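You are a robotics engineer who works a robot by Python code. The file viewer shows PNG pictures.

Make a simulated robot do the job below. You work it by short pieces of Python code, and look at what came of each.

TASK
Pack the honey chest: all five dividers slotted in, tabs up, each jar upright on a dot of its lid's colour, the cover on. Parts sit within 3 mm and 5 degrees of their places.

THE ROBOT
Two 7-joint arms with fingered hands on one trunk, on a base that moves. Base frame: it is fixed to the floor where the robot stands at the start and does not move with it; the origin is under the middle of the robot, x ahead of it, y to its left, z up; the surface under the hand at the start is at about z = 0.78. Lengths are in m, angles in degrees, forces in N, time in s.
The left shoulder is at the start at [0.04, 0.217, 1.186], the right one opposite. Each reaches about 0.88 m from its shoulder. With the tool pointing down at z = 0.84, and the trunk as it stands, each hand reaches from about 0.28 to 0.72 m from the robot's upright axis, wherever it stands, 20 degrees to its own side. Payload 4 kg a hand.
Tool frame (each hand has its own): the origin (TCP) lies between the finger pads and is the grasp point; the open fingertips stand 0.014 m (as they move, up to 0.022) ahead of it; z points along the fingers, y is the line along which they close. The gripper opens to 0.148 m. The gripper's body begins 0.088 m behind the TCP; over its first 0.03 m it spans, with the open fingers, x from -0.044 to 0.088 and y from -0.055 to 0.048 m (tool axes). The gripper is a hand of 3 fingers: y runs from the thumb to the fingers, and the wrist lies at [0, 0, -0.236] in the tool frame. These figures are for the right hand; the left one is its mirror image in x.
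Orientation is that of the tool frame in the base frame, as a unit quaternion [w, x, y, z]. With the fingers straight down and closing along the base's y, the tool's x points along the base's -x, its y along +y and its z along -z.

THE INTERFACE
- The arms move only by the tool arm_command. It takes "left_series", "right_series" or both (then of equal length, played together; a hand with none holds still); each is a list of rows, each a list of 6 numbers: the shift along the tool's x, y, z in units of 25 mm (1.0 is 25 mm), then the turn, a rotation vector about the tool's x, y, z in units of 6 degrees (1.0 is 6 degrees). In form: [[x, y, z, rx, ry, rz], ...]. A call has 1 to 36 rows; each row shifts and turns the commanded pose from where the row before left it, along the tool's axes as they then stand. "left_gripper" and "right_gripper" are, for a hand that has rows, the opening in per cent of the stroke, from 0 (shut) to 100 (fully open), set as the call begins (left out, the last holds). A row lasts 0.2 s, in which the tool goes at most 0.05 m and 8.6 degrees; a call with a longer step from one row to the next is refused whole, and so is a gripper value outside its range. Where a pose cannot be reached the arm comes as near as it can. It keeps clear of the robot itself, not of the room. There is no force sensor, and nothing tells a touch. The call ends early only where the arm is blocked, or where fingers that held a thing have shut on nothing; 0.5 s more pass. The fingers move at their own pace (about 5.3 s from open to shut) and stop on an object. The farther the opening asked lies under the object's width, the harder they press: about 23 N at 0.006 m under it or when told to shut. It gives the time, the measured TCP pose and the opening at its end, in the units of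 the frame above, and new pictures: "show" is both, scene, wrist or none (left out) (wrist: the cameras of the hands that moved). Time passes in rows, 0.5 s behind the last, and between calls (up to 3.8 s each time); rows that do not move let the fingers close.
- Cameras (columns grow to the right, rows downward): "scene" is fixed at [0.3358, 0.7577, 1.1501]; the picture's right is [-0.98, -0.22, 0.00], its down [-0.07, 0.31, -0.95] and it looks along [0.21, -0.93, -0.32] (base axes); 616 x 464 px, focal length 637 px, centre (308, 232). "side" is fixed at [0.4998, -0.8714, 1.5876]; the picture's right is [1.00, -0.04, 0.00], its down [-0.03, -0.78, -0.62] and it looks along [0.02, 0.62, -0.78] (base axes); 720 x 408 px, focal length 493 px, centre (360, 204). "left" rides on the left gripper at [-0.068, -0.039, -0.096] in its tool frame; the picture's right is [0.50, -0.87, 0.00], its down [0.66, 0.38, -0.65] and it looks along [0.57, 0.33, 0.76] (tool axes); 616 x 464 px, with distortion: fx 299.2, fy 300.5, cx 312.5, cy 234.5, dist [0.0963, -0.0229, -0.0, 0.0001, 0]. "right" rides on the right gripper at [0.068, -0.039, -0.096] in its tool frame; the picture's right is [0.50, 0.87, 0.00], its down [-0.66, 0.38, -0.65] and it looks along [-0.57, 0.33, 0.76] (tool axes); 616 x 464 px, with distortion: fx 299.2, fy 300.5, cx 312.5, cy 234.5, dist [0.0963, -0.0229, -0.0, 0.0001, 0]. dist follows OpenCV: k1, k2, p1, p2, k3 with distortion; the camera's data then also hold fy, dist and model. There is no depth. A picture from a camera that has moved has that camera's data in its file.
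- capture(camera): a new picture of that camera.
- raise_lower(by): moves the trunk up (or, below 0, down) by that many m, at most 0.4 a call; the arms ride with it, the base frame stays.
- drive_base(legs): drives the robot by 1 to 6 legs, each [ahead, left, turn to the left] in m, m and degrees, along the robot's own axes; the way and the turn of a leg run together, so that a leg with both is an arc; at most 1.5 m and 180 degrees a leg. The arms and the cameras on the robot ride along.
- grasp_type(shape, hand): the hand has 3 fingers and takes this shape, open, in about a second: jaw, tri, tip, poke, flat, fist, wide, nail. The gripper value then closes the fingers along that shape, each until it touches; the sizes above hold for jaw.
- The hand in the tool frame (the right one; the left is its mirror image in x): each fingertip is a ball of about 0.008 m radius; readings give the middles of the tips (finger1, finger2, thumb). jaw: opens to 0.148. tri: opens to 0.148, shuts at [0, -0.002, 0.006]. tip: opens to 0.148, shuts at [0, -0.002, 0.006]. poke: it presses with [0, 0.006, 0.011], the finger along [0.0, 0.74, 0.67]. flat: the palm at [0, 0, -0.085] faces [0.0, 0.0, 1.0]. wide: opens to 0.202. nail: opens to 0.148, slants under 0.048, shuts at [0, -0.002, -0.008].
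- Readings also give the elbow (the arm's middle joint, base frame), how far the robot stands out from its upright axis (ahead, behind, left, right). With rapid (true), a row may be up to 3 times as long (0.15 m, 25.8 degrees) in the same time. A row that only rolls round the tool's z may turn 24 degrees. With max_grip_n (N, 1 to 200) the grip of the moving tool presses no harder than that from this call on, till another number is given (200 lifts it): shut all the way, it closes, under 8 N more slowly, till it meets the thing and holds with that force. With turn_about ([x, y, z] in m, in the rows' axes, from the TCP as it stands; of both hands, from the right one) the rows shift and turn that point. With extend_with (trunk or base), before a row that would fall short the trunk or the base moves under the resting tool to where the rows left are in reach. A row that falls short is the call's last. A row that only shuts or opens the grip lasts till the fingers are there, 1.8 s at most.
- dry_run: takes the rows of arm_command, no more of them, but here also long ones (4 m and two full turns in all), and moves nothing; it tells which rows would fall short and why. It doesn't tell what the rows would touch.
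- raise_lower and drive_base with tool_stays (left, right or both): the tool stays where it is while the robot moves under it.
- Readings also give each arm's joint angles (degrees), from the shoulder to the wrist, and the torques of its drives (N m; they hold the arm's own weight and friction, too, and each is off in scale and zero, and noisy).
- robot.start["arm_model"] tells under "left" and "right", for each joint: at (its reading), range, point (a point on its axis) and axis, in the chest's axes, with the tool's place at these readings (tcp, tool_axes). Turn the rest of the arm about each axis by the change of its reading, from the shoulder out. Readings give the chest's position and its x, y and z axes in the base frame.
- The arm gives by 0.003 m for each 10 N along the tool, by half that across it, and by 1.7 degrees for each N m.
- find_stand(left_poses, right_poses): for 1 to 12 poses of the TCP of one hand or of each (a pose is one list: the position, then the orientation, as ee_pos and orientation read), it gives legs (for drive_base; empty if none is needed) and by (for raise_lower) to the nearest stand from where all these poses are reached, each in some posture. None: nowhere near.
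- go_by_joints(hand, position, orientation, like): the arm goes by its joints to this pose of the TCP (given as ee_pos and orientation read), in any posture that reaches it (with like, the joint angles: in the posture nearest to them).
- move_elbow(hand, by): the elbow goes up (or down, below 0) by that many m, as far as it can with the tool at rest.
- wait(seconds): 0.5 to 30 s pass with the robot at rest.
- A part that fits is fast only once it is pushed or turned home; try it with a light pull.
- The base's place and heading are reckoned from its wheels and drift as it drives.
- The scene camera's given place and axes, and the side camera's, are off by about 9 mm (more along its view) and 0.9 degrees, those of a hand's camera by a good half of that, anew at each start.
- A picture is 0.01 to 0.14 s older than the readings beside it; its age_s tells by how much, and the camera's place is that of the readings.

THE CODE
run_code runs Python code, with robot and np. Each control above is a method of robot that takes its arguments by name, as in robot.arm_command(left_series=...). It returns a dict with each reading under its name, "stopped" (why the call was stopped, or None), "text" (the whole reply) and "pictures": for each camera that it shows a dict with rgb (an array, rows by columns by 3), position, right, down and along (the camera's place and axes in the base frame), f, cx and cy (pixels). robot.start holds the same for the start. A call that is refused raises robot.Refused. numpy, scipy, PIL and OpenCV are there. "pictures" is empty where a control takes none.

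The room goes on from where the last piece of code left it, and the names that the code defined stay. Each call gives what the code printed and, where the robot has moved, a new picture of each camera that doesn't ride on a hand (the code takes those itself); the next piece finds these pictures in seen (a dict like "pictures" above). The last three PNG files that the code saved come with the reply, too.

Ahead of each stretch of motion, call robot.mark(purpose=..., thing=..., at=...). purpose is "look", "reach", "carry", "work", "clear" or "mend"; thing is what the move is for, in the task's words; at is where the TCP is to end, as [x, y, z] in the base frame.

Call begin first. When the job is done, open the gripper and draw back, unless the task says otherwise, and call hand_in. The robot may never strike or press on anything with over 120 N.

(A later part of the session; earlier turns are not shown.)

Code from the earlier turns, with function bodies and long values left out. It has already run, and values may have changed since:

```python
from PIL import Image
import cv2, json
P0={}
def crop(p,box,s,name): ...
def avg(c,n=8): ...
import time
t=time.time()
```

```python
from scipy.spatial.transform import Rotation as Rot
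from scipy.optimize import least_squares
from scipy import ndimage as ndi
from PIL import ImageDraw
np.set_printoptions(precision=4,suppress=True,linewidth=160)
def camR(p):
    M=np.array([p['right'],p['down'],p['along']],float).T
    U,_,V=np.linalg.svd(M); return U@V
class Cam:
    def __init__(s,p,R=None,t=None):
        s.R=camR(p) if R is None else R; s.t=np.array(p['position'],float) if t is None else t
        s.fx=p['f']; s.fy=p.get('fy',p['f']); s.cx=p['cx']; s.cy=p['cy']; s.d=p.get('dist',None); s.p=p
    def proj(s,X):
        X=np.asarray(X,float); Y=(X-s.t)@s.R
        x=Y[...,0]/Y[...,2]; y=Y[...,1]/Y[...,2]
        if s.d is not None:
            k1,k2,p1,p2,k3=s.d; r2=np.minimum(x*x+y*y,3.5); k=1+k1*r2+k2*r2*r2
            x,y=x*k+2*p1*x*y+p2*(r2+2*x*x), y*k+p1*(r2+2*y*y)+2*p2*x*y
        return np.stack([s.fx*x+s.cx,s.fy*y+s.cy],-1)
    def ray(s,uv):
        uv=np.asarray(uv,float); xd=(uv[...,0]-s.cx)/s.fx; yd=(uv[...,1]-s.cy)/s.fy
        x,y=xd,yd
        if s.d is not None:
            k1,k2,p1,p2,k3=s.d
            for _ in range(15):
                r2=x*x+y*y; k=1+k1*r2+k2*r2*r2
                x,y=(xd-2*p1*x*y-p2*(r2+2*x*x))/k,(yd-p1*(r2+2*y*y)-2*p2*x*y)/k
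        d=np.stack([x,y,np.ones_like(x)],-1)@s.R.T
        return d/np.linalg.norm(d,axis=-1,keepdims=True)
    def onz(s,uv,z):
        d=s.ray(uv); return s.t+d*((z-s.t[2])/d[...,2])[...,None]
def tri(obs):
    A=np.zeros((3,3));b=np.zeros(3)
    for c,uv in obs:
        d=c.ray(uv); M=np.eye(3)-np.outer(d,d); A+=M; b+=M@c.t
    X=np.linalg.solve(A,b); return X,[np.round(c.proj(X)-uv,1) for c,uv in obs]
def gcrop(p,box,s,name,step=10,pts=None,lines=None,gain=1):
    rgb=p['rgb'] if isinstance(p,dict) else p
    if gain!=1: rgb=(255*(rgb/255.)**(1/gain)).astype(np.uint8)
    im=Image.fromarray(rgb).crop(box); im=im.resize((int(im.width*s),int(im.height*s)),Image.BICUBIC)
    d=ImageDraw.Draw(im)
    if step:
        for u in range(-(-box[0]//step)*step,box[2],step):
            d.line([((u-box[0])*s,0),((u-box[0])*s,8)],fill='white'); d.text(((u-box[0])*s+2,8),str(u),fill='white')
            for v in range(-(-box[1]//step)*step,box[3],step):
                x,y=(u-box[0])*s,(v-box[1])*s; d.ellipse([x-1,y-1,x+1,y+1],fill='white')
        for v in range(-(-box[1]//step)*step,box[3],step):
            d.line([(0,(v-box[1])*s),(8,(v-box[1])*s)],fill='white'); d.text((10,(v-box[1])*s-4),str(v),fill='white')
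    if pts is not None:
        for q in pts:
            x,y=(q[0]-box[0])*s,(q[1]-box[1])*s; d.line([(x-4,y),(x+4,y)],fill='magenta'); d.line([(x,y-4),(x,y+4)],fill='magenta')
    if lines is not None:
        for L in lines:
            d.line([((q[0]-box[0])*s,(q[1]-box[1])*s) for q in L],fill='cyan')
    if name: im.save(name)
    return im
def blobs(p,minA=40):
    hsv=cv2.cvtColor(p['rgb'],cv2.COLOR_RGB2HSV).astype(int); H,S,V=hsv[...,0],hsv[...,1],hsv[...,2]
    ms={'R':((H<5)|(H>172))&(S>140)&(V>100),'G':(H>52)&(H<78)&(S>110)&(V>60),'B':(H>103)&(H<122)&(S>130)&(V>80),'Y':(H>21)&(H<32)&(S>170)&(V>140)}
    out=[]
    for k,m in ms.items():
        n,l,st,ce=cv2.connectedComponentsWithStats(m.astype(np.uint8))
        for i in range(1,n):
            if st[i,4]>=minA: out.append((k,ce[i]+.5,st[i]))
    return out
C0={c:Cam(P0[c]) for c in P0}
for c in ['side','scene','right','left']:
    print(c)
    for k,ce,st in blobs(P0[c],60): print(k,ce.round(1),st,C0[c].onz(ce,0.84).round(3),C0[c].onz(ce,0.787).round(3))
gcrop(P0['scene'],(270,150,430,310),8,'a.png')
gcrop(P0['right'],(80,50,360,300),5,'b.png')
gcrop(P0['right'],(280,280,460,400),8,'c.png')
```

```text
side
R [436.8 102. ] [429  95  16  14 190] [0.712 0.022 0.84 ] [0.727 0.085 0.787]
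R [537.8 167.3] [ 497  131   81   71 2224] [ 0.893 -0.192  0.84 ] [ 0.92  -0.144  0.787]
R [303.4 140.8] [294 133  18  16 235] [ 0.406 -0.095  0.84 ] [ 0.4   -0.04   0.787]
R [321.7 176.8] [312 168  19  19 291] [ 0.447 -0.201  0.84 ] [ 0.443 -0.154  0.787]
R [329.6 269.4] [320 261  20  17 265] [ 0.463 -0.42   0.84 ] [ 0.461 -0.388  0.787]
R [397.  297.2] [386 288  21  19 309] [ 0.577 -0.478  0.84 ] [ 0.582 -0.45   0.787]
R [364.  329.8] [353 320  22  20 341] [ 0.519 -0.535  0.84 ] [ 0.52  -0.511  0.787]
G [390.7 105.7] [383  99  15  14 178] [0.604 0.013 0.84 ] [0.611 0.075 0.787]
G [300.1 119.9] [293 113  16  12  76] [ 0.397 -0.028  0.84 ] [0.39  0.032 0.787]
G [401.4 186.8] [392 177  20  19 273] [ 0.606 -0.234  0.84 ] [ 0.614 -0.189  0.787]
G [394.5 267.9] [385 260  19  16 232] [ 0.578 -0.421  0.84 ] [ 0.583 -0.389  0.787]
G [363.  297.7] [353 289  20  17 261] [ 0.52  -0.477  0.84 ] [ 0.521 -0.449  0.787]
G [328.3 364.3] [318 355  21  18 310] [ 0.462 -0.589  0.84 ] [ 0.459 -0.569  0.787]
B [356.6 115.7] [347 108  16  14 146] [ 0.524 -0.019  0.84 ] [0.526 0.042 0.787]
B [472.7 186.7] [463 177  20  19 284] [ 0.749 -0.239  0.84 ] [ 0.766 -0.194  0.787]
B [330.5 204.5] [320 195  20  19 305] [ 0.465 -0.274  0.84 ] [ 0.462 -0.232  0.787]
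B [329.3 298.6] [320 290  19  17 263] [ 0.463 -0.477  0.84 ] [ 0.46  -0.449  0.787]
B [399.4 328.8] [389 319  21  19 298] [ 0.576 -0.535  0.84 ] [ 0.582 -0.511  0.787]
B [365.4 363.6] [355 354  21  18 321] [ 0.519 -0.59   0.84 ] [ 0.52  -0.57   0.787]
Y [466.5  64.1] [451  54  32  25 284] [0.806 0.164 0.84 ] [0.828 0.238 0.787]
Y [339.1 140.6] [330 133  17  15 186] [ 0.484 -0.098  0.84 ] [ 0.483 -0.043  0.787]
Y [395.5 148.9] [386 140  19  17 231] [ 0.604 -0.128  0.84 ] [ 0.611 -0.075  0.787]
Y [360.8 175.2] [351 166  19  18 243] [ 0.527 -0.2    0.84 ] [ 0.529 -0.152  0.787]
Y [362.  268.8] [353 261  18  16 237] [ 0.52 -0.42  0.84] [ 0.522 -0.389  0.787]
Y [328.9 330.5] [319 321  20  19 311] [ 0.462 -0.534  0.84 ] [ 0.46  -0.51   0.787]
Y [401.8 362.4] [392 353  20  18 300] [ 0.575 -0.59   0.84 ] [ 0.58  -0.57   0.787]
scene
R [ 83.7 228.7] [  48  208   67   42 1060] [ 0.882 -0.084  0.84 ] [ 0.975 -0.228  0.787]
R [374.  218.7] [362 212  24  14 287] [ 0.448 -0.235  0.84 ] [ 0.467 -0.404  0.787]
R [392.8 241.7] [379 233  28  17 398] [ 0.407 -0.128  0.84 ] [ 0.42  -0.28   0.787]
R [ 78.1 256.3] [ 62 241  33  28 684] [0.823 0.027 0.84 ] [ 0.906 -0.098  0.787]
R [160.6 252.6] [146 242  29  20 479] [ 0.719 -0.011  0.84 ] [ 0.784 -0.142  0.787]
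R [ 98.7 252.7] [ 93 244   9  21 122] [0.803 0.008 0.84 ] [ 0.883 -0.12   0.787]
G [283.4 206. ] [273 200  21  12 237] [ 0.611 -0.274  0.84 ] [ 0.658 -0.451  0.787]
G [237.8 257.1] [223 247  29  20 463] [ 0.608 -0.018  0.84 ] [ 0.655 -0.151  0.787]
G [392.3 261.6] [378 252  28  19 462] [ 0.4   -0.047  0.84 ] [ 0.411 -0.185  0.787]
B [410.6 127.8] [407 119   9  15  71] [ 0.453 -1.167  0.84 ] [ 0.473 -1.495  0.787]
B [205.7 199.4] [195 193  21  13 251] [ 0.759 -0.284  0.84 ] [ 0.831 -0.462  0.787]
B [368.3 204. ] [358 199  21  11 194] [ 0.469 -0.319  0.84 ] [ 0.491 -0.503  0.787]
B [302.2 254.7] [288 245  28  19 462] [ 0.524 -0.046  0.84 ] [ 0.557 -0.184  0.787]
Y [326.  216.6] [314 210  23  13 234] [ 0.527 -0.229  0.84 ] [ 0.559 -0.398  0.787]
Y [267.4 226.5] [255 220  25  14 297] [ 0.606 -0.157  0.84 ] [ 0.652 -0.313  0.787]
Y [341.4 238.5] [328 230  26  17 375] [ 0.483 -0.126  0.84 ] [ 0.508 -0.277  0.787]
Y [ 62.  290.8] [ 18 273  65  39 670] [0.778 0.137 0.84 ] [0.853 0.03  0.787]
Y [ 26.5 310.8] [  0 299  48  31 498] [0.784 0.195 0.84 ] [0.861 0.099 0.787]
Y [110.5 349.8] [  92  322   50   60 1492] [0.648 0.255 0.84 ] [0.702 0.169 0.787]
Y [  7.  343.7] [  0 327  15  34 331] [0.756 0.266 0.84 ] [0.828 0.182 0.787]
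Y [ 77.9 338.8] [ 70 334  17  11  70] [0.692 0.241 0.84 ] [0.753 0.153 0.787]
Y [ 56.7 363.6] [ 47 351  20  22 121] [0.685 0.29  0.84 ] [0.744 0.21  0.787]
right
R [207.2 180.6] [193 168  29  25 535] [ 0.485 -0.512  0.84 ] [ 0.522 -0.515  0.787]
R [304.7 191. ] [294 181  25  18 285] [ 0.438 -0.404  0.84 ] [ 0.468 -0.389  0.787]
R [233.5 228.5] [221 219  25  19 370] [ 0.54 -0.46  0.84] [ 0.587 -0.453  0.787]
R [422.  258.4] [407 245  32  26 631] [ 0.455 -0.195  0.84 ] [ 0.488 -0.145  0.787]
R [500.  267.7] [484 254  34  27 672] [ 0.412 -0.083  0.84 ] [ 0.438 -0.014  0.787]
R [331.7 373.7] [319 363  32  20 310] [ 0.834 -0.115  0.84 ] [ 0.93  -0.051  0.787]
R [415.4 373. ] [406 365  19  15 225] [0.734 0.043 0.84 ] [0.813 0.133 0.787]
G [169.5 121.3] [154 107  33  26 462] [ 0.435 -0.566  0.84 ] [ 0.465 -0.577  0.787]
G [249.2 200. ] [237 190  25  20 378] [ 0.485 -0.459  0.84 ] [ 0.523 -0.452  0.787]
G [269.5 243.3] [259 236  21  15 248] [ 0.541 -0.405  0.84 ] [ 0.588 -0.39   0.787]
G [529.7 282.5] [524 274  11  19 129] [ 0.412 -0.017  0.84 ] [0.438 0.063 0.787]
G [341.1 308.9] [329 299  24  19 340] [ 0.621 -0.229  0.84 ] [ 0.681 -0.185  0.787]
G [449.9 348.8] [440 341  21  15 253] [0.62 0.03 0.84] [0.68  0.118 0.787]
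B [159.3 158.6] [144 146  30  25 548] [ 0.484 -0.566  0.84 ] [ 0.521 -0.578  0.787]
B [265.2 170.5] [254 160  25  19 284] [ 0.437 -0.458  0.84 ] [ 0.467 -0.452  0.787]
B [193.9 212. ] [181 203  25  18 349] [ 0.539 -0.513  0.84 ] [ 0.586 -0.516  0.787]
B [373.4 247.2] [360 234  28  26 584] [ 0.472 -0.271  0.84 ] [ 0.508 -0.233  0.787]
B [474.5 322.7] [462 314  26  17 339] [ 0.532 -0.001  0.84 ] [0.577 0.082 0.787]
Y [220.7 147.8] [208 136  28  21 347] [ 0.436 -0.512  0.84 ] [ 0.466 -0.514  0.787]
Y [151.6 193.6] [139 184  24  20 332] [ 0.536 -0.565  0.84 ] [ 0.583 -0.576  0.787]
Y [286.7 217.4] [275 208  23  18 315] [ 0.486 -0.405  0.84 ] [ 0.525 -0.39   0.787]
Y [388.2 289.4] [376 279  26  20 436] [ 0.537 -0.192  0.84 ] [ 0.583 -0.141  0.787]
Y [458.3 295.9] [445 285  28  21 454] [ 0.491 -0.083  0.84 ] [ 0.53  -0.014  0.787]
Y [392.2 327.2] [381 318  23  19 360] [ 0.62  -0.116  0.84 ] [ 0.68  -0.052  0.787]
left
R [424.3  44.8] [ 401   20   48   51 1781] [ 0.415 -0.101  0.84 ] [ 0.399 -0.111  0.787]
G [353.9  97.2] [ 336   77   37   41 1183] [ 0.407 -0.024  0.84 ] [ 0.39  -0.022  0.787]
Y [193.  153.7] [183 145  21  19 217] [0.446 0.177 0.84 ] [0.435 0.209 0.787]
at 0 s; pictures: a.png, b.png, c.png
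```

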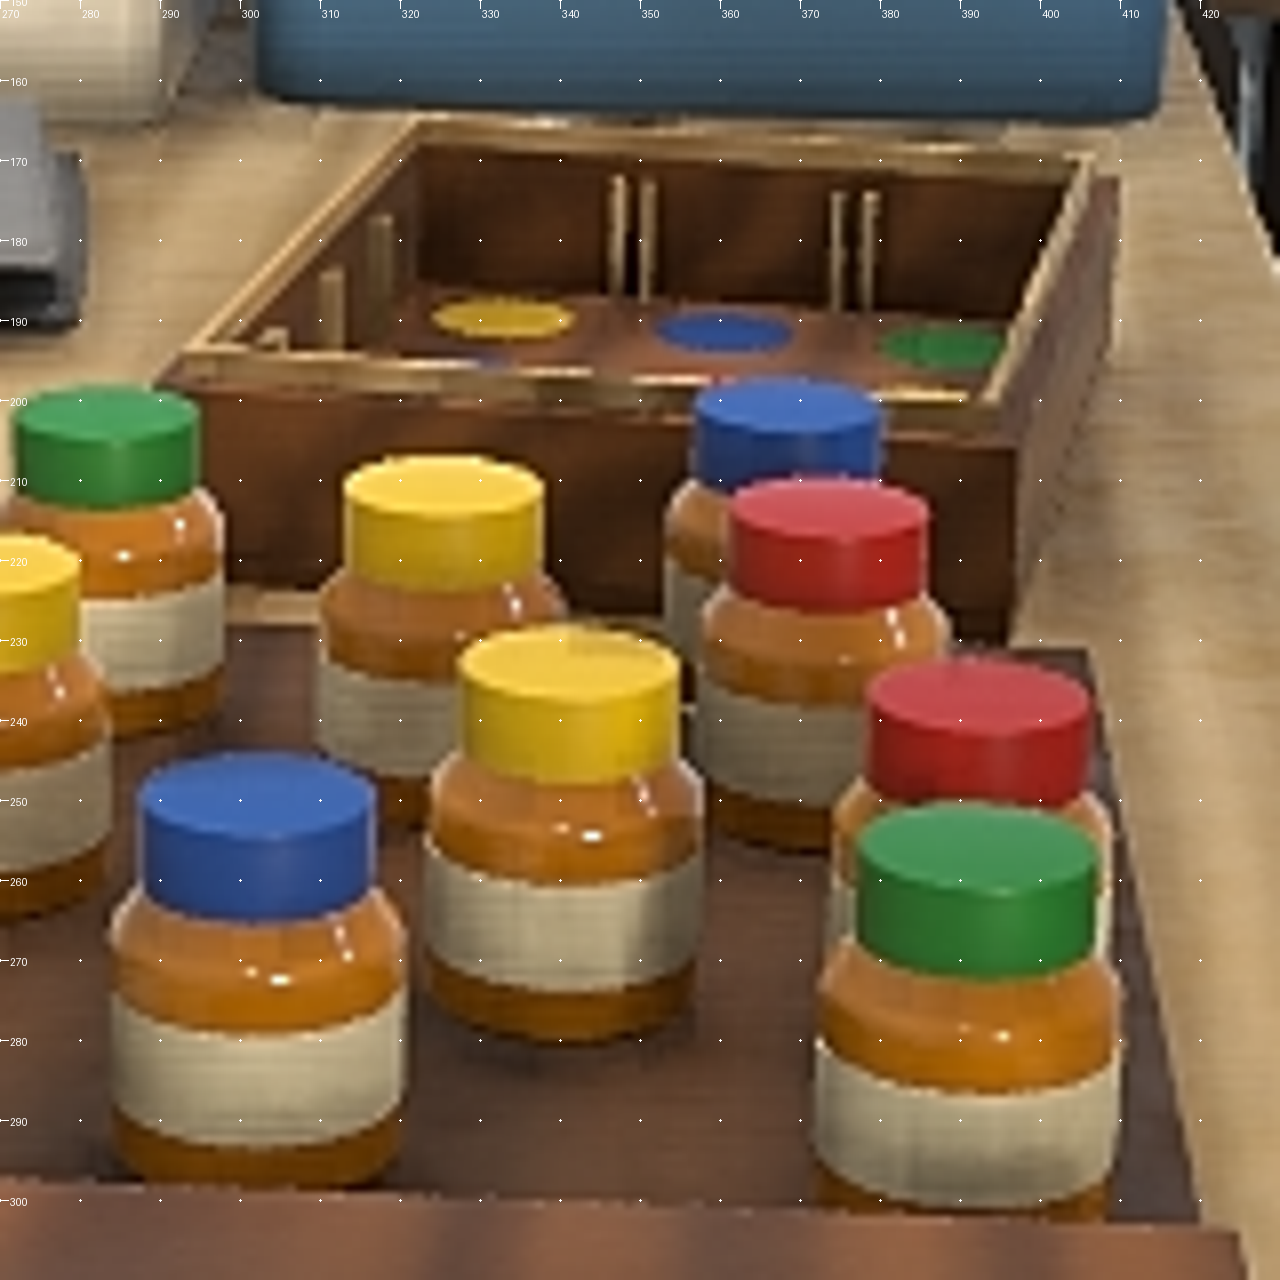

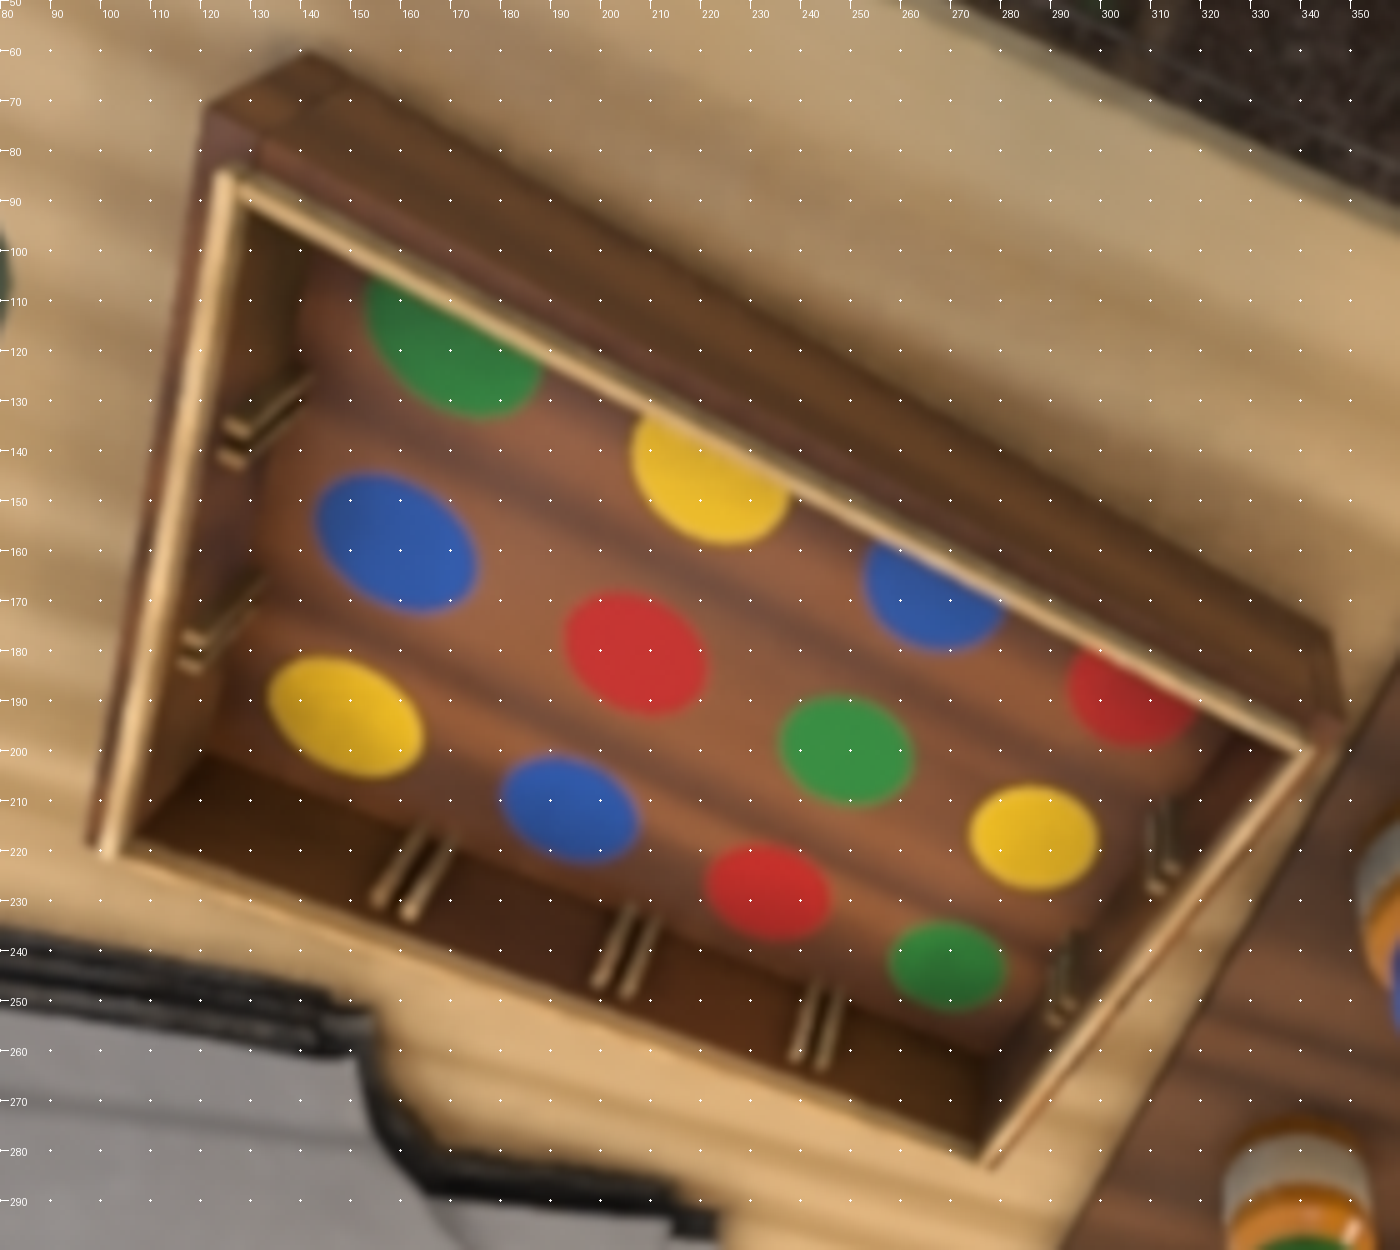

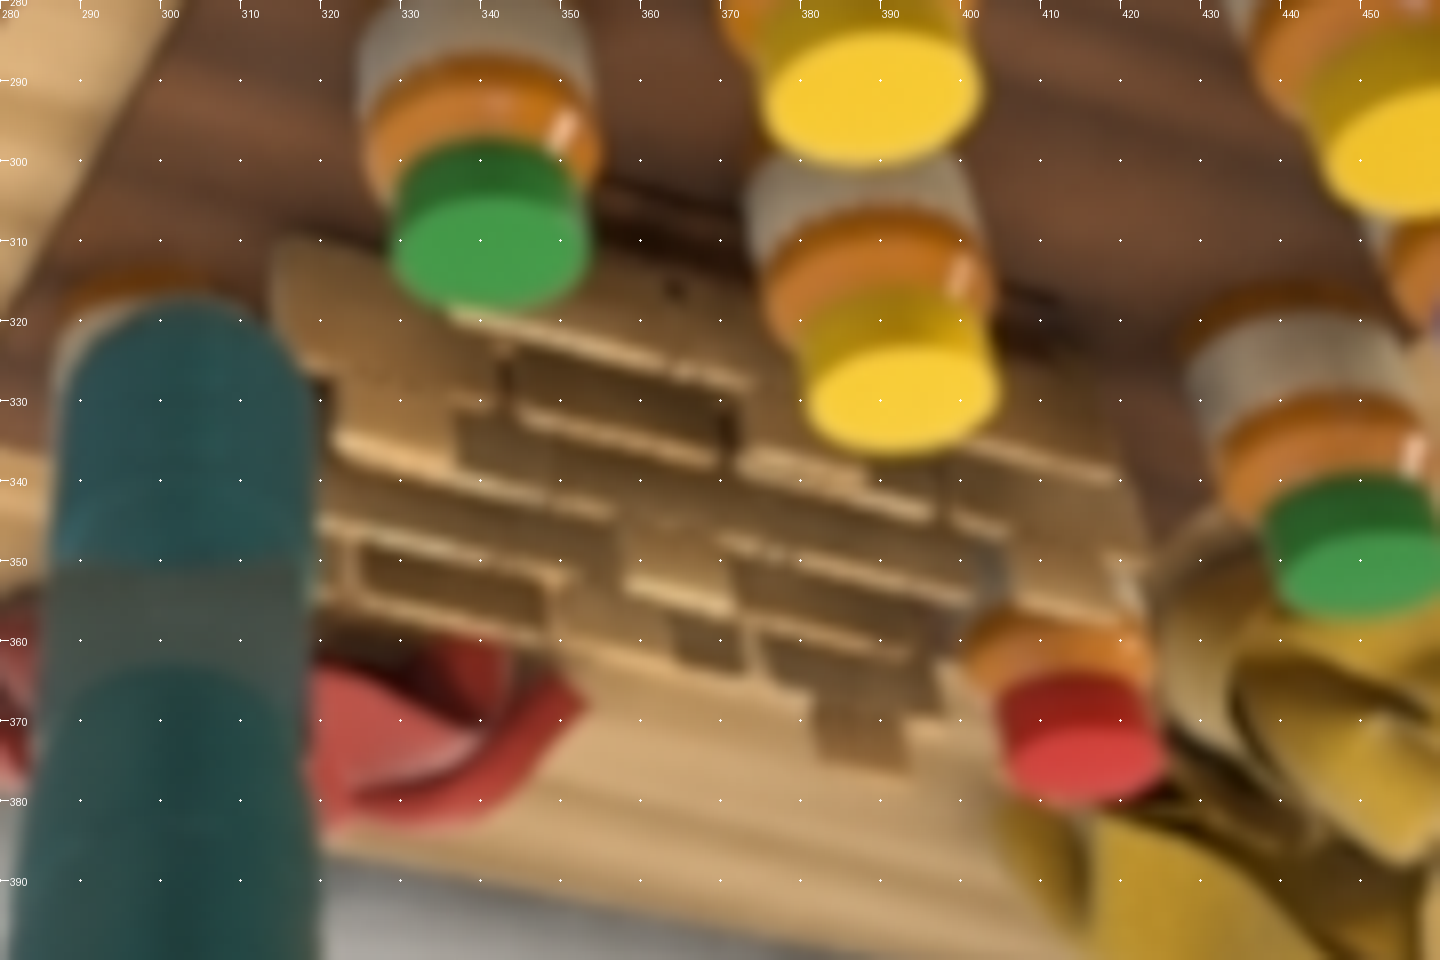

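```python
r=robot.capture(camera='right'); print(r['text'])
print(r.keys())
JN=['R1','R2','R3','G1','G2','G3','B1','B2','B3','Y1','Y2','Y3']
cent={'side':dict(R1=(303.4,140.8),R2=(321.7,176.8),R3=(436.8,102),G1=(301,117.5),G2=(390.7,105.7),G3=(401.4,186.8),B1=(355.3,115),B2=(330.5,204.5),B3=(472.7,186.7),Y1=(338,140),Y2=(360.3,174.8),Y3=(395.5,148.9)),
'scene':dict(R1=(392.5,242),R2=(373.7,218.2),R3=(160.6,252.6),G1=(392.3,261.6),G2=(237.8,257.1),G3=(283.4,206),B1=(302.2,254.7),B2=(368.3,204.7),B3=(205.7,199.4),Y1=(341.4,238.5),Y2=(325.6,215.6),Y3=(267.2,225.7)),
'right':dict(R1=(500,267.7),R2=(422,258.4),R3=(415,372.3),G2=(449.9,348.4),G3=(341.1,308.5),B1=(474.5,322.3),B2=(373.4,247.2),Y1=(458.3,295.3),Y2=(388.2,289),Y3=(392.2,326.5)),
'left':dict(R1=(424.3,44.8),G1=(353.9,97.2))}
def adj(c,d):
    return Cam(c.p,c.R@Rot.from_rotvec(d[3:]).as_matrix(),c.t+c.R@d[:3])
dots0={'side':{(0,3):(329.6,269.4),(1,3):(362,268.8),(2,3):(394.5,267.9),(0,2):(329.3,298.6),(1,2):(363,297.7),(2,2):(397,297.2),(0,1):(328.9,330.5),(1,1):(364,329.8),(2,1):(399.4,328.8)},
'right':{(1,0):(159.3,158.6),(1,1):(207.2,180.6),(1,2):(249.2,200),(1,3):(286.7,217.4),(2,0):(149.2,193.2),(2,1):(193.9,212),(2,2):(233.5,228.5),(2,3):(269.5,243.3)},
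'scene':{(2,0):(332.8,189.7),(1,0):(360.3,191.5)}}
DC={(0,3):'R',(1,3):'Y',(2,3):'G',(0,2):'B',(1,2):'G',(2,2):'R',(0,1):'Y',(1,1):'R',(2,1):'B',(0,0):'G',(1,0):'B',(2,0):'Y'}
class PV:
    def __init__(s,d): s.keys=list(d); s.sh={k:np.size(d[k]) for k in d}
    def pack(s,d): return np.concatenate([np.atleast_1d(np.array(d[k],float)) for k in s.keys])
    def un(s,x):
        o={};i=0
        for k in s.keys: o[k]=x[i:i+s.sh[k]].copy(); i+=s.sh[k]
        return o
def Rz(a): return np.array([[np.cos(a),-np.sin(a),0],[np.sin(a),np.cos(a),0],[0,0,1]])
def dotpos(M,ij):
    x,y,z,a,p=M['chest'][:5]; return np.array([x,y,z])+Rz(a)@np.array([(ij[0]-1)*p,(ij[1]-1.5)*p,0])
M={c:np.zeros(6) for c in C0}; M['chest']=np.array([.521,-.48,.787,0,.061]); M['zl']=np.array([.845])
for j in JN: M[j]=C0['side'].onz(cent['side'][j],.845)[:2]
PRI={'scene':np.array([.005,.005,.009,.009,.009,.009]),'side':np.array([.005,.005,.009,.009,.009,.009]),'left':np.array([.003,.003,.004,.005,.005,.005]),'right':np.array([.003,.003,.004,.005,.005,.005])}
pv=PV(M)
def res(x):
    m=pv.un(x); o=[]
    for c in C0:
        cc=adj(C0[c],m[c]); o.append(m[c]/PRI[c])
        for j,uv in cent[c].items(): o.append((cc.proj(np.r_[m[j],m['zl']])-uv)/.5)
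        for ij,uv in dots0.get(c,{}).items(): o.append((cc.proj(dotpos(m,ij))-uv)/.3)
    return np.concatenate(o)
s=least_squares(res,pv.pack(M),x_scale=.01); M=pv.un(s.x); sd=pv.un(np.sqrt(np.diag(np.linalg.inv(s.jac.T@s.jac))))
print(s.cost,len(s.fun))
for k in M: print(k,M[k],sd[k])
C1={c:adj(C0[c],M[c]) for c in C0}
gcrop(P0['scene'],(120,195,260,300),10,'a.png')
gcrop(P0['side'],(390,95,505,215),10,'b.png')
gcrop(P0['scene'],(200,280,470,464),5,'c.png')
```

```text
taken
dict_keys(['stopped', 'text', 'taken', 'pictures'])
15.271952637391523 134
scene [-0.0063 -0.0051 -0.0089 -0.0073  0.0019 -0.0043] [0.0035 0.0033 0.0063 0.002  0.003  0.0025]
side [ 0.0014  0.0017 -0.0065  0.0018  0.0004  0.0014] [0.0037 0.0035 0.0053 0.0035 0.0036 0.0035]
left [ 0.0036  0.0039  0.0035 -0.0042  0.0024  0.0029] [0.0024 0.0025 0.0033 0.0046 0.0047 0.0047]
right [-0.0005  0.0001  0.0079  0.0021 -0.001  -0.0039] [0.0024 0.0025 0.0028 0.0027 0.0032 0.0027]
chest [ 0.5222 -0.4825  0.7889 -0.0127  0.0614] [0.0026 0.0027 0.0033 0.0034 0.0004]
zl [0.8472] [0.0029]
R1 [ 0.4088 -0.1011] [0.0022 0.0025]
R2 [ 0.4493 -0.2074] [0.0023 0.0024]
R3 [0.7131 0.0156] [0.0029 0.0032]
G1 [ 0.4013 -0.0248] [0.0022 0.0026]
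G2 [0.6056 0.0063] [0.0026 0.003 ]
G3 [ 0.6074 -0.2403] [0.0026 0.0025]
B1 [ 0.5229 -0.0222] [0.0024 0.0029]
B2 [ 0.467  -0.2798] [0.0023 0.0023]
B3 [ 0.7495 -0.2457] [0.0031 0.003 ]
Y1 [ 0.4831 -0.1014] [0.0023 0.0026]
Y2 [ 0.5271 -0.2047] [0.0024 0.0025]
Y3 [ 0.6049 -0.133 ] [0.0025 0.0027]
at 0 s; pictures: a.png, b.png, c.png
```

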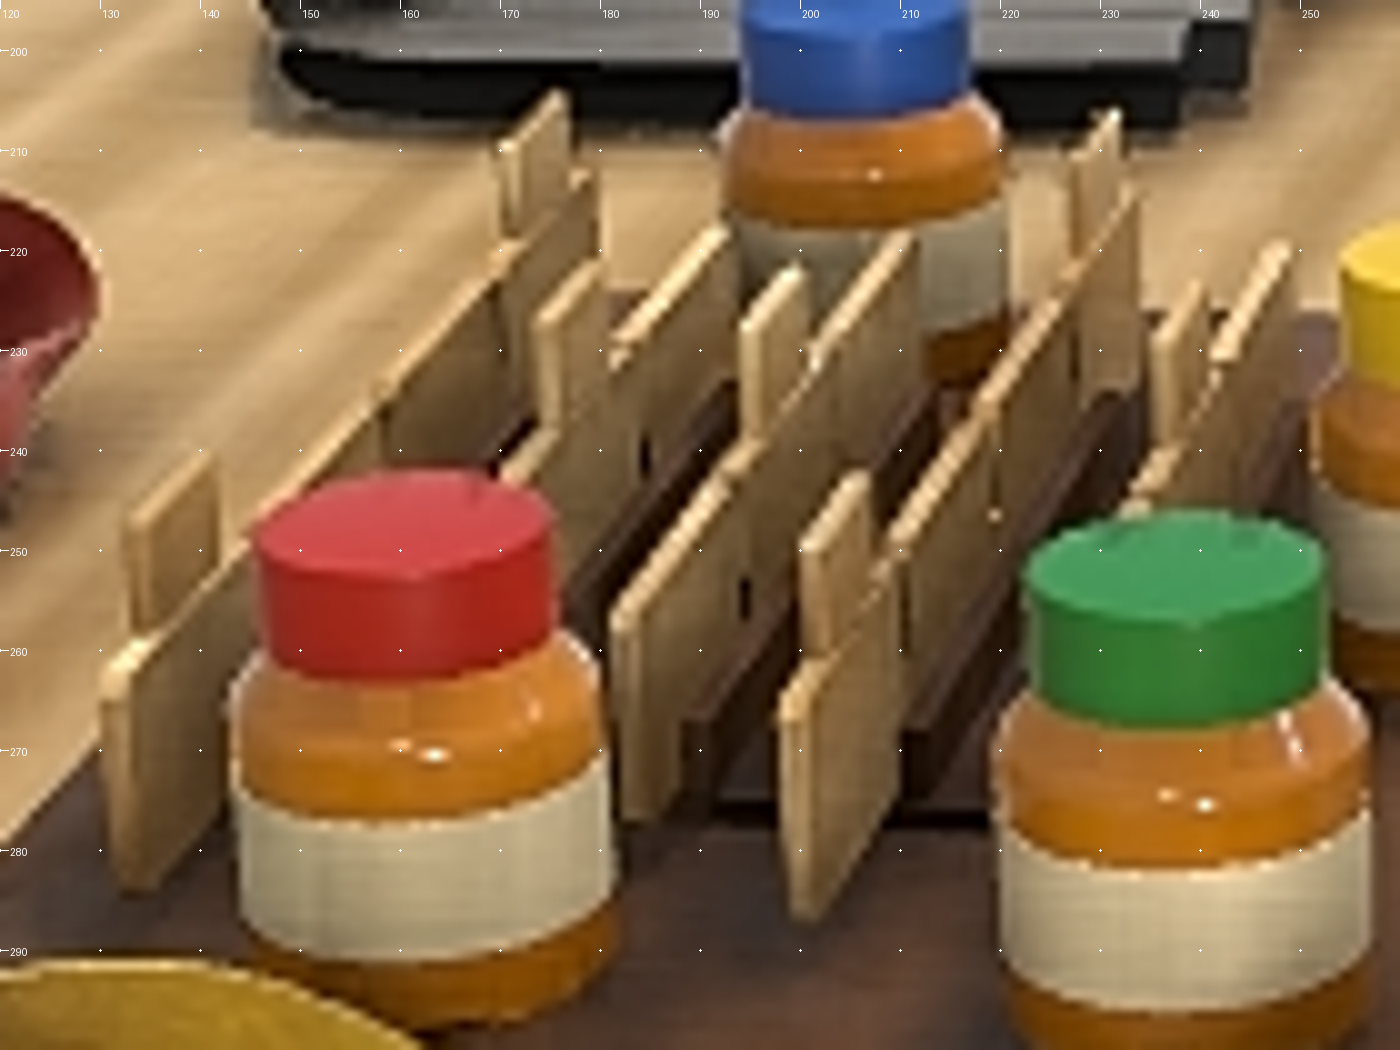

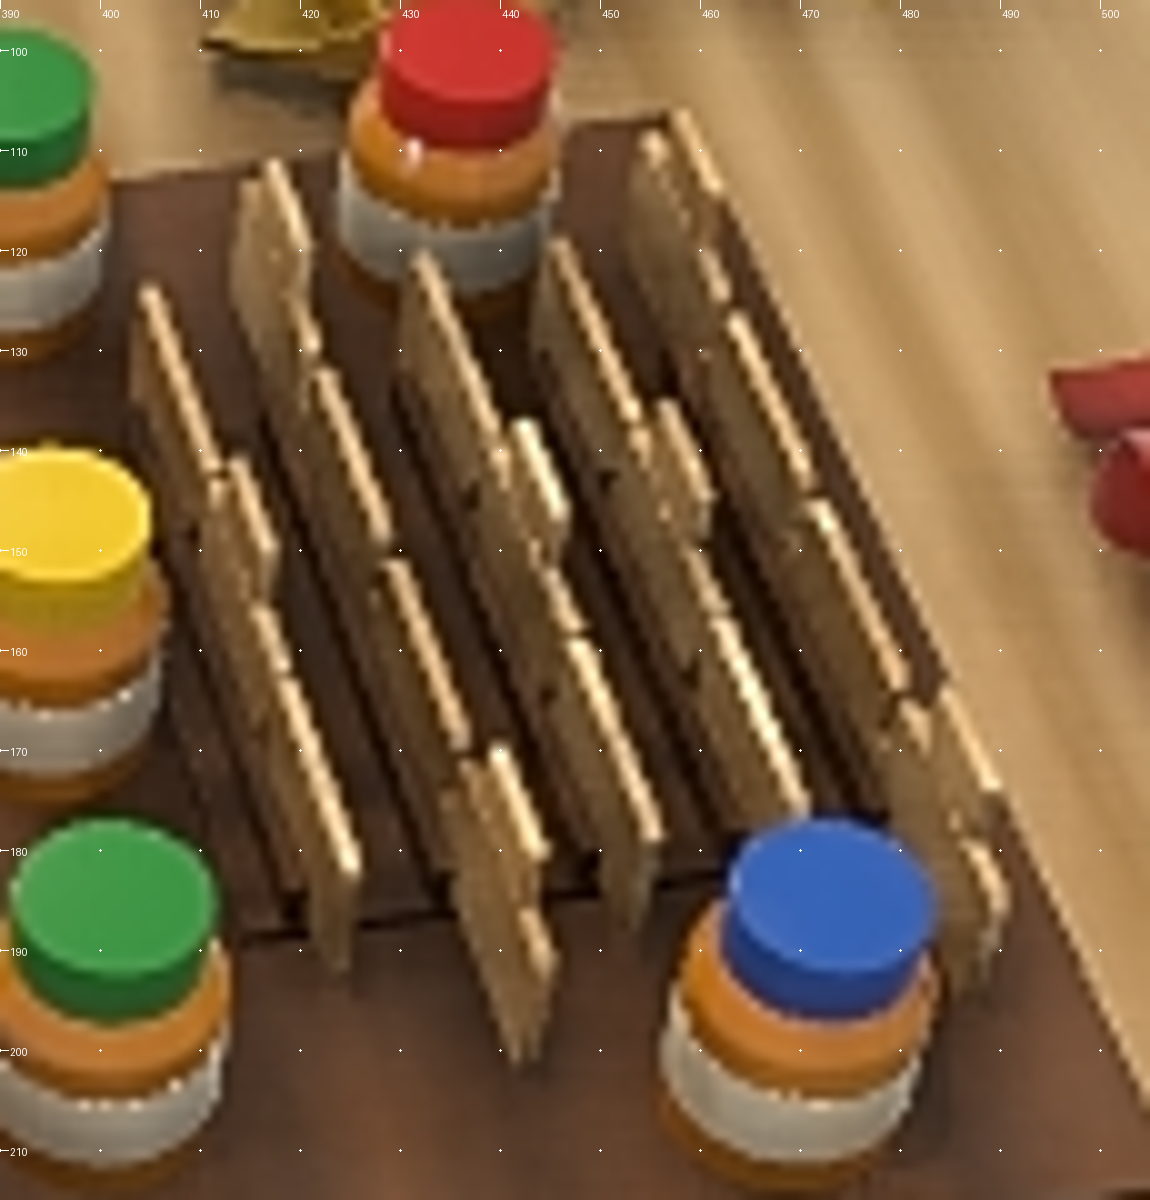

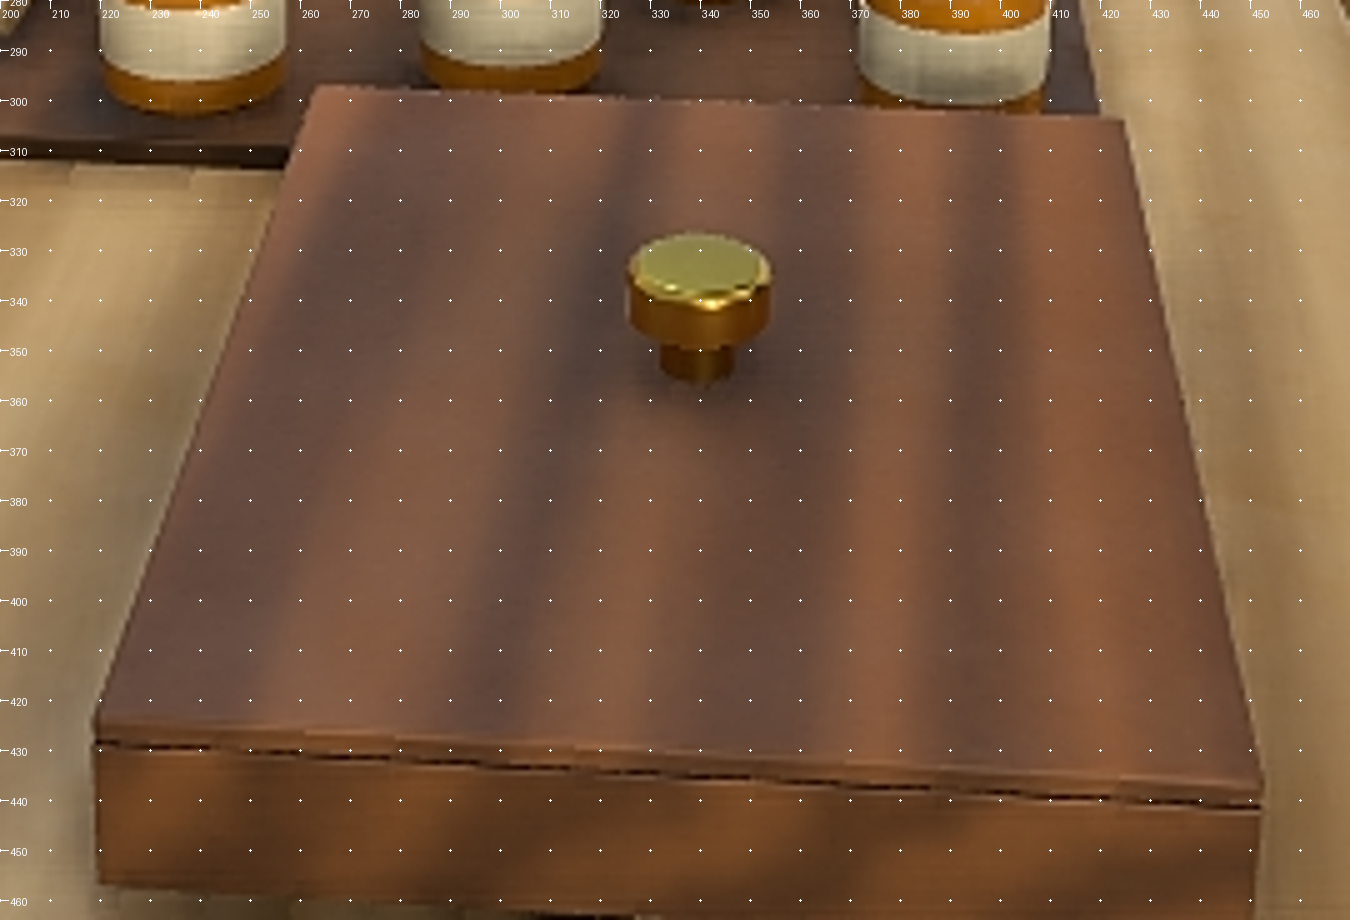

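```python
def T(**k):
    X,e=tri([(C1[c],np.array(uv)) for c,uv in k.items()]); return X,e
F={
'D1 -y end':dict(side=(425,181.5),scene=(248,219.7)),
'D1 tab -y':dict(side=(416.8,149.8),scene=(239.8,223.6)),
'D1 tab +y':dict(side=(413.6,141),scene=(236,229)),
'D1 +y end':dict(side=(404.7,123.8),right=(419.5,339.3)),
'D2 -y end':dict(side=(445,192),scene=(233,214)),
'D2 tab1 -y':dict(side=(444,180.3),scene=(231.2,206.3),right=(321.8,335)),
'D2 tab1 +y':dict(side=(439.8,169.6),scene=(227.6,210.8),right=(336.5,338.4)),
'D2 tab2 -y':dict(side=(420.3,119.5),scene=(205.7,242.7)),
'D2 tab2 +y':dict(side=(417,111.2),scene=(201.2,249.6)),
'D2 +y end':dict(side=(415,113.3),scene=(199,266.3)),
'D3 -y end':dict(side=(455.3,178.8),scene=(210.7,218.4)),
'D3 tab -y':dict(side=(446,146.5),scene=(199.6,222)),
'D3 tab +y':dict(side=(442,137.3),scene=(195,227.5)),
'D3 +y end':dict(side=(432,120.4),scene=(182,257)),
'D4 tab -y':dict(side=(460.5,144.6),scene=(179.5,221.3)),
'D4 tab +y':dict(side=(456.4,135.3),scene=(174.4,227)),
'D5 -y end':dict(side=(490,186),scene=(178.4,212.4)),
'D5 tab1 -y':dict(side=(489.5,174),scene=(176,204.5)),
'D5 tab1 +y':dict(side=(484.3,164),scene=(170.7,209.7)),
'D5 tab2 -y':dict(side=(462,114.5),scene=(140.5,240.4)),
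'D5 tab2 +y':dict(side=(457.8,106.3),scene=(133.2,247.2)),
'D5 +y end':dict(side=(455,108.3),scene=(131,263.7)),
'lip ++':dict(side=(413,238.4),scene=(293,193.9),right=(277,282.8)),
'lip -+':dict(side=(310,240),scene=(394.8,199.7),right=(343,199.6)),
'lip --':dict(side=(304.6,376),scene=(406.6,169.4),right=(123.3,84)),
'lip +-':dict(side=(427.8,372.5),scene=(321.7,164.8),right=(99.7,221.5)),
'sh --':dict(side=(301,383),scene=(409.8,172.2),right=(120.8,71.5)),
'sh -+':dict(side=(307,241.7),scene=(397,206),right=(348.5,193.8)),
'bot --':dict(side=(303.2,391.7),right=(142,59.7)),
'rib':dict(scene=(374.7,174),right=(126.3,141.7)),
'rib2':dict(scene=(378.9,174.1),right=(127.3,135.3)),
'rib3':dict(scene=(347.2,172),right=(118,183)),
'rib4':dict(scene=(351.2,172.3),right=(118.8,177.5)),
'tray -x-y':dict(side=(299.6,244.5),scene=(406,231.2),right=(365.5,172.5)),
'cover -x-y':dict(side=(283.2,112),scene=(424.5,304),left=(326.5,144)),
'cover +x-y':dict(side=(367.3,101.5),scene=(263,297)),
'cover -x+y':dict(scene=(452.5,436.5),left=(198.5,239)),
'knob':dict(scene=(339.7,333.5),left=(192.5,154.3)),
}
for k,v in F.items(): print(k,*T(**v))
def zat(c,uv,xy):
    d=c.ray(uv); t=((np.array(xy)-c.t[:2])@d[:2])/(d[:2]@d[:2]); return c.t+d*t
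X=T(**F['D2 +y end'])[0]; print('D2 bottom',zat(C1['scene'],(200.5,287),X[:2]))
X=T(**F['D3 +y end'])[0]; print('D3 bottom',zat(C1['scene'],(183.5,277.2),X[:2]))
g=M['G2'];u=(C1['scene'].t[:2]-g);u/=np.linalg.norm(u)
print('lid top',zat(C1['scene'],(237.6,251.4),g),'lid bot',zat(C1['scene'],(238,267.7),g+u*.019),'bot',zat(C1['scene'],(238,302.7),g+u*.022))
dd=(np.r_[g,.85]-C1['scene'].t)@C1['scene'].R[:,2]; print('lid d',29.8*dd/637.4,'jar d',37*(dd+.01)/637.4)
X=C1['scene'].onz((218.5,423),.83); print(X,zat(C1['scene'],(220,456.5),X[:2]))
```

```text
D1 -y end [ 0.6608 -0.2107  0.8277] [array([ 0.1, -0. ]), array([0.1, 0. ])]
D1 tab -y [ 0.6503 -0.1363  0.8455] [array([-0.,  0.]), array([-0., -0.])]
D1 tab +y [ 0.6468 -0.1092  0.8455] [array([ 0.2, -0.1]), array([0.3, 0.1])]
D1 +y end [ 0.6358 -0.0332  0.8262] [array([0. , 0.1]), array([0.1, 0.1])]
D2 -y end [ 0.6978 -0.2397  0.8264] [array([-0.1,  0. ]), array([-0.1, -0. ])]
D2 tab1 -y [ 0.6955 -0.2248  0.8453] [array([-0. ,  0.1]), array([-0.2, -0.3]), array([ 0.2, -0.2])]
D2 tab1 +y [ 0.6911 -0.1954  0.8459] [array([ 0. , -0.1]), array([ 0., -0.]), array([-0. , -0.1])]
D2 tab2 -y [ 0.6693 -0.0409  0.8455] [array([ 0.2, -0.1]), array([0.3, 0.1])]
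D2 tab2 +y [ 0.6649 -0.0127  0.8456] [array([ 0.2, -0.1]), array([0.3, 0.1])]
D2 +y end [0.6635 0.002  0.8266] [array([ 0.1, -0.1]), array([0.2, 0.1])]
D3 -y end [ 0.7249 -0.2049  0.8269] [array([ 0.2, -0.1]), array([0.3, 0.1])]
D3 tab -y [ 0.714  -0.1289  0.8456] [array([ 0.1, -0. ]), array([0.1, 0. ])]
D3 tab +y [ 0.7097 -0.1004  0.8459] [array([ 0.2, -0.1]), array([0.3, 0.2])]
D3 +y end [ 0.6998 -0.0245  0.8271] [array([ 0.1, -0.1]), array([0.2, 0.1])]
D4 tab -y [ 0.7459 -0.1245  0.8457] [array([ 0.1, -0. ]), array([0.1, 0.1])]
D4 tab +y [ 0.7417 -0.0956  0.8459] [array([ 0.1, -0.1]), array([0.1, 0.1])]
D5 -y end [ 0.7931 -0.2266  0.8261] [array([ 0.2, -0.1]), array([0.3, 0.1])]
D5 tab1 -y [ 0.7905 -0.2114  0.8454] [array([-0.1,  0.1]), array([-0.1, -0.1])]
D5 tab1 +y [ 0.7864 -0.1821  0.8447] [array([ 0.2, -0.1]), array([0.3, 0.1])]
D5 tab2 -y [ 0.7651 -0.0285  0.8457] [array([-0.1,  0. ]), array([-0.1, -0.1])]
D5 tab2 +y [0.7609 0.0006 0.8457] [array([ 0.2, -0.1]), array([0.4, 0.2])]
D5 +y end [0.759  0.0152 0.827 ] [array([-0.,  0.]), array([-0., -0.])]
lip ++ [ 0.6188 -0.3571  0.835 ] [array([-0.4,  0.1]), array([0.1, 0.5]), array([-0.4,  0.9])]
lip -+ [ 0.4281 -0.3555  0.8379] [array([-0.1,  0.3]), array([0.2, 0.1]), array([0.1, 0.6])]
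lip -- [ 0.4259 -0.607   0.8366] [array([-0. ,  0.2]), array([-0. , -0.1]), array([0.4, 0.2])]
lip +- [ 0.6155 -0.6088  0.8365] [array([-0. ,  0.1]), array([-0.2, -0.3]), array([ 0.5, -0.5])]
sh -- [ 0.4196 -0.614   0.8286] [array([-0.2, -0.3]), array([-0.3,  0.1]), array([-0.6, -0.5])]
sh -+ [ 0.4224 -0.3508  0.8275] [array([ 0.4, -0.2]), array([0.6, 0.1]), array([-0.4,  0.1])]
bot -- [ 0.4189 -0.6129  0.7826] [array([-0.1,  0.1]), array([0.1, 0.3])]
rib [ 0.4943 -0.6017  0.8233] [array([0.1, 0.1]), array([-0.1,  0.1])]
rib2 [ 0.4853 -0.6016  0.8238] [array([-0., -0.]), array([ 0. , -0.1])]
rib3 [ 0.5554 -0.6021  0.8239] [array([0.1, 0.1]), array([-0.2,  0.3])]
rib4 [ 0.5466 -0.6024  0.8238] [array([0.1, 0.1]), array([-0.1,  0.2])]
tray -x-y [ 0.4031 -0.331   0.7876] [array([-0.1,  0.4]), array([0.3, 0.1]), array([0.2, 0.8])]
cover -x-y [0.3552 0.0308 0.8158] [array([0.7, 0.1]), array([-0.3,  0.3]), array([0.8, 1.4])]
cover +x-y [0.5549 0.0596 0.8176] [array([ 0.1, -0. ]), array([0.2, 0.1])]
cover -x+y [0.3185 0.2922 0.8169] [array([ 0.1, -0. ]), array([-0., -0.])]
knob [0.4375 0.1764 0.8407] [array([-0.6,  0. ]), array([0.5, 0.4])]
D2 bottom [0.6633 0.002  0.7956]
D3 bottom [ 0.6998 -0.0245  0.796 ]
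lid top [0.6056 0.0063 0.8553] lid bot [0.5995 0.0243 0.8395] bot [0.6    0.0276 0.7902]
lid d 0.039997664476063996 jar d 0.05024201293165598
[0.5124 0.3363 0.83  ] [0.5125 0.3364 0.796 ]
at 0 s; pictures: none, as the robot has not moved
```

```python
print(C1['side'].onz(np.array([(246,52),(269,407),(494,28)],float),.7825))
print(C1['scene'].onz(np.array([(415,150),(537,463)],float),.7825))
for uv in [(548,200),(543,240),(536,300),(528,350),(521,405),(556,97)]:
    d=C1['scene'].ray(np.array(uv,float)); t=(0.05-C1['scene'].t[1])/d[1]; print(uv,C1['scene'].t+t*d)
def Rdown(yaw): # yaw in deg about base z from the start orientation
    return Rz(np.radians(yaw))@np.diag([-1.,1,-1])
def quat(R):
    q=Rot.from_matrix(R).as_quat(); return [float(q[3]),float(q[0]),float(q[1]),float(q[2])]
def q2R(q): return Rot.from_quat([q[1],q[2],q[3],q[0]]).as_matrix()
def pose(p,yaw): return [float(v) for v in p]+quat(Rdown(yaw))
for yw in [98,-82]:
    ps=[pose([.78,-.14,.82],yw),pose([.78,-.14,.93],yw),pose([.744,-.11,.84],yw),pose([.55,-.5,.82],yw-8),pose([.52,-.545,.83],0),pose([.4375,.176,.83],0),pose([.40,-.025,.85],0),pose([.713,.016,.85],0),pose([.75,-.246,.85],0),pose([.46,-.575,.85],0),pose([.58,-.575,.85],0)]
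    r=robot.find_stand(right_poses=ps); print(yw,r['text'])
gcrop(P0['side'],(0,0,320,408),3,'a.png',step=20,gain=1.5)
gcrop(P0['scene'],(260,0,540,110),5,'b.png',step=20)
gcrop(P0['scene'],(400,80,616,464),3,'c.png',step=20,gain=1.5)
```

```text
[[ 0.2284  0.3279  0.7825]
 [ 0.3659 -0.6344  0.7825]
 [ 0.9461  0.4198  0.7825]]
[[ 0.4348 -1.0886  0.7825]
 [ 0.2431  0.2658  0.7825]]
(548, 200) [0.2293 0.05   0.9646]
(543, 240) [0.229  0.05   0.9179]
(536, 300) [0.228 0.05  0.844]
(528, 350) [0.2295 0.05   0.7783]
(521, 405) [0.2292 0.05   0.7018]
(556, 97) [0.2348 0.05   1.076 ]
98 legs: [[0.075, -0.3, 0.0], [0.0, 0.0, 90.0]]
by: 0.0
-82 legs: [[0.075, -0.3, 0.0], [0.0, 0.0, 90.0]]
by: 0.0
at 0 s; pictures: scene, side, a.png, b.png, c.png
```

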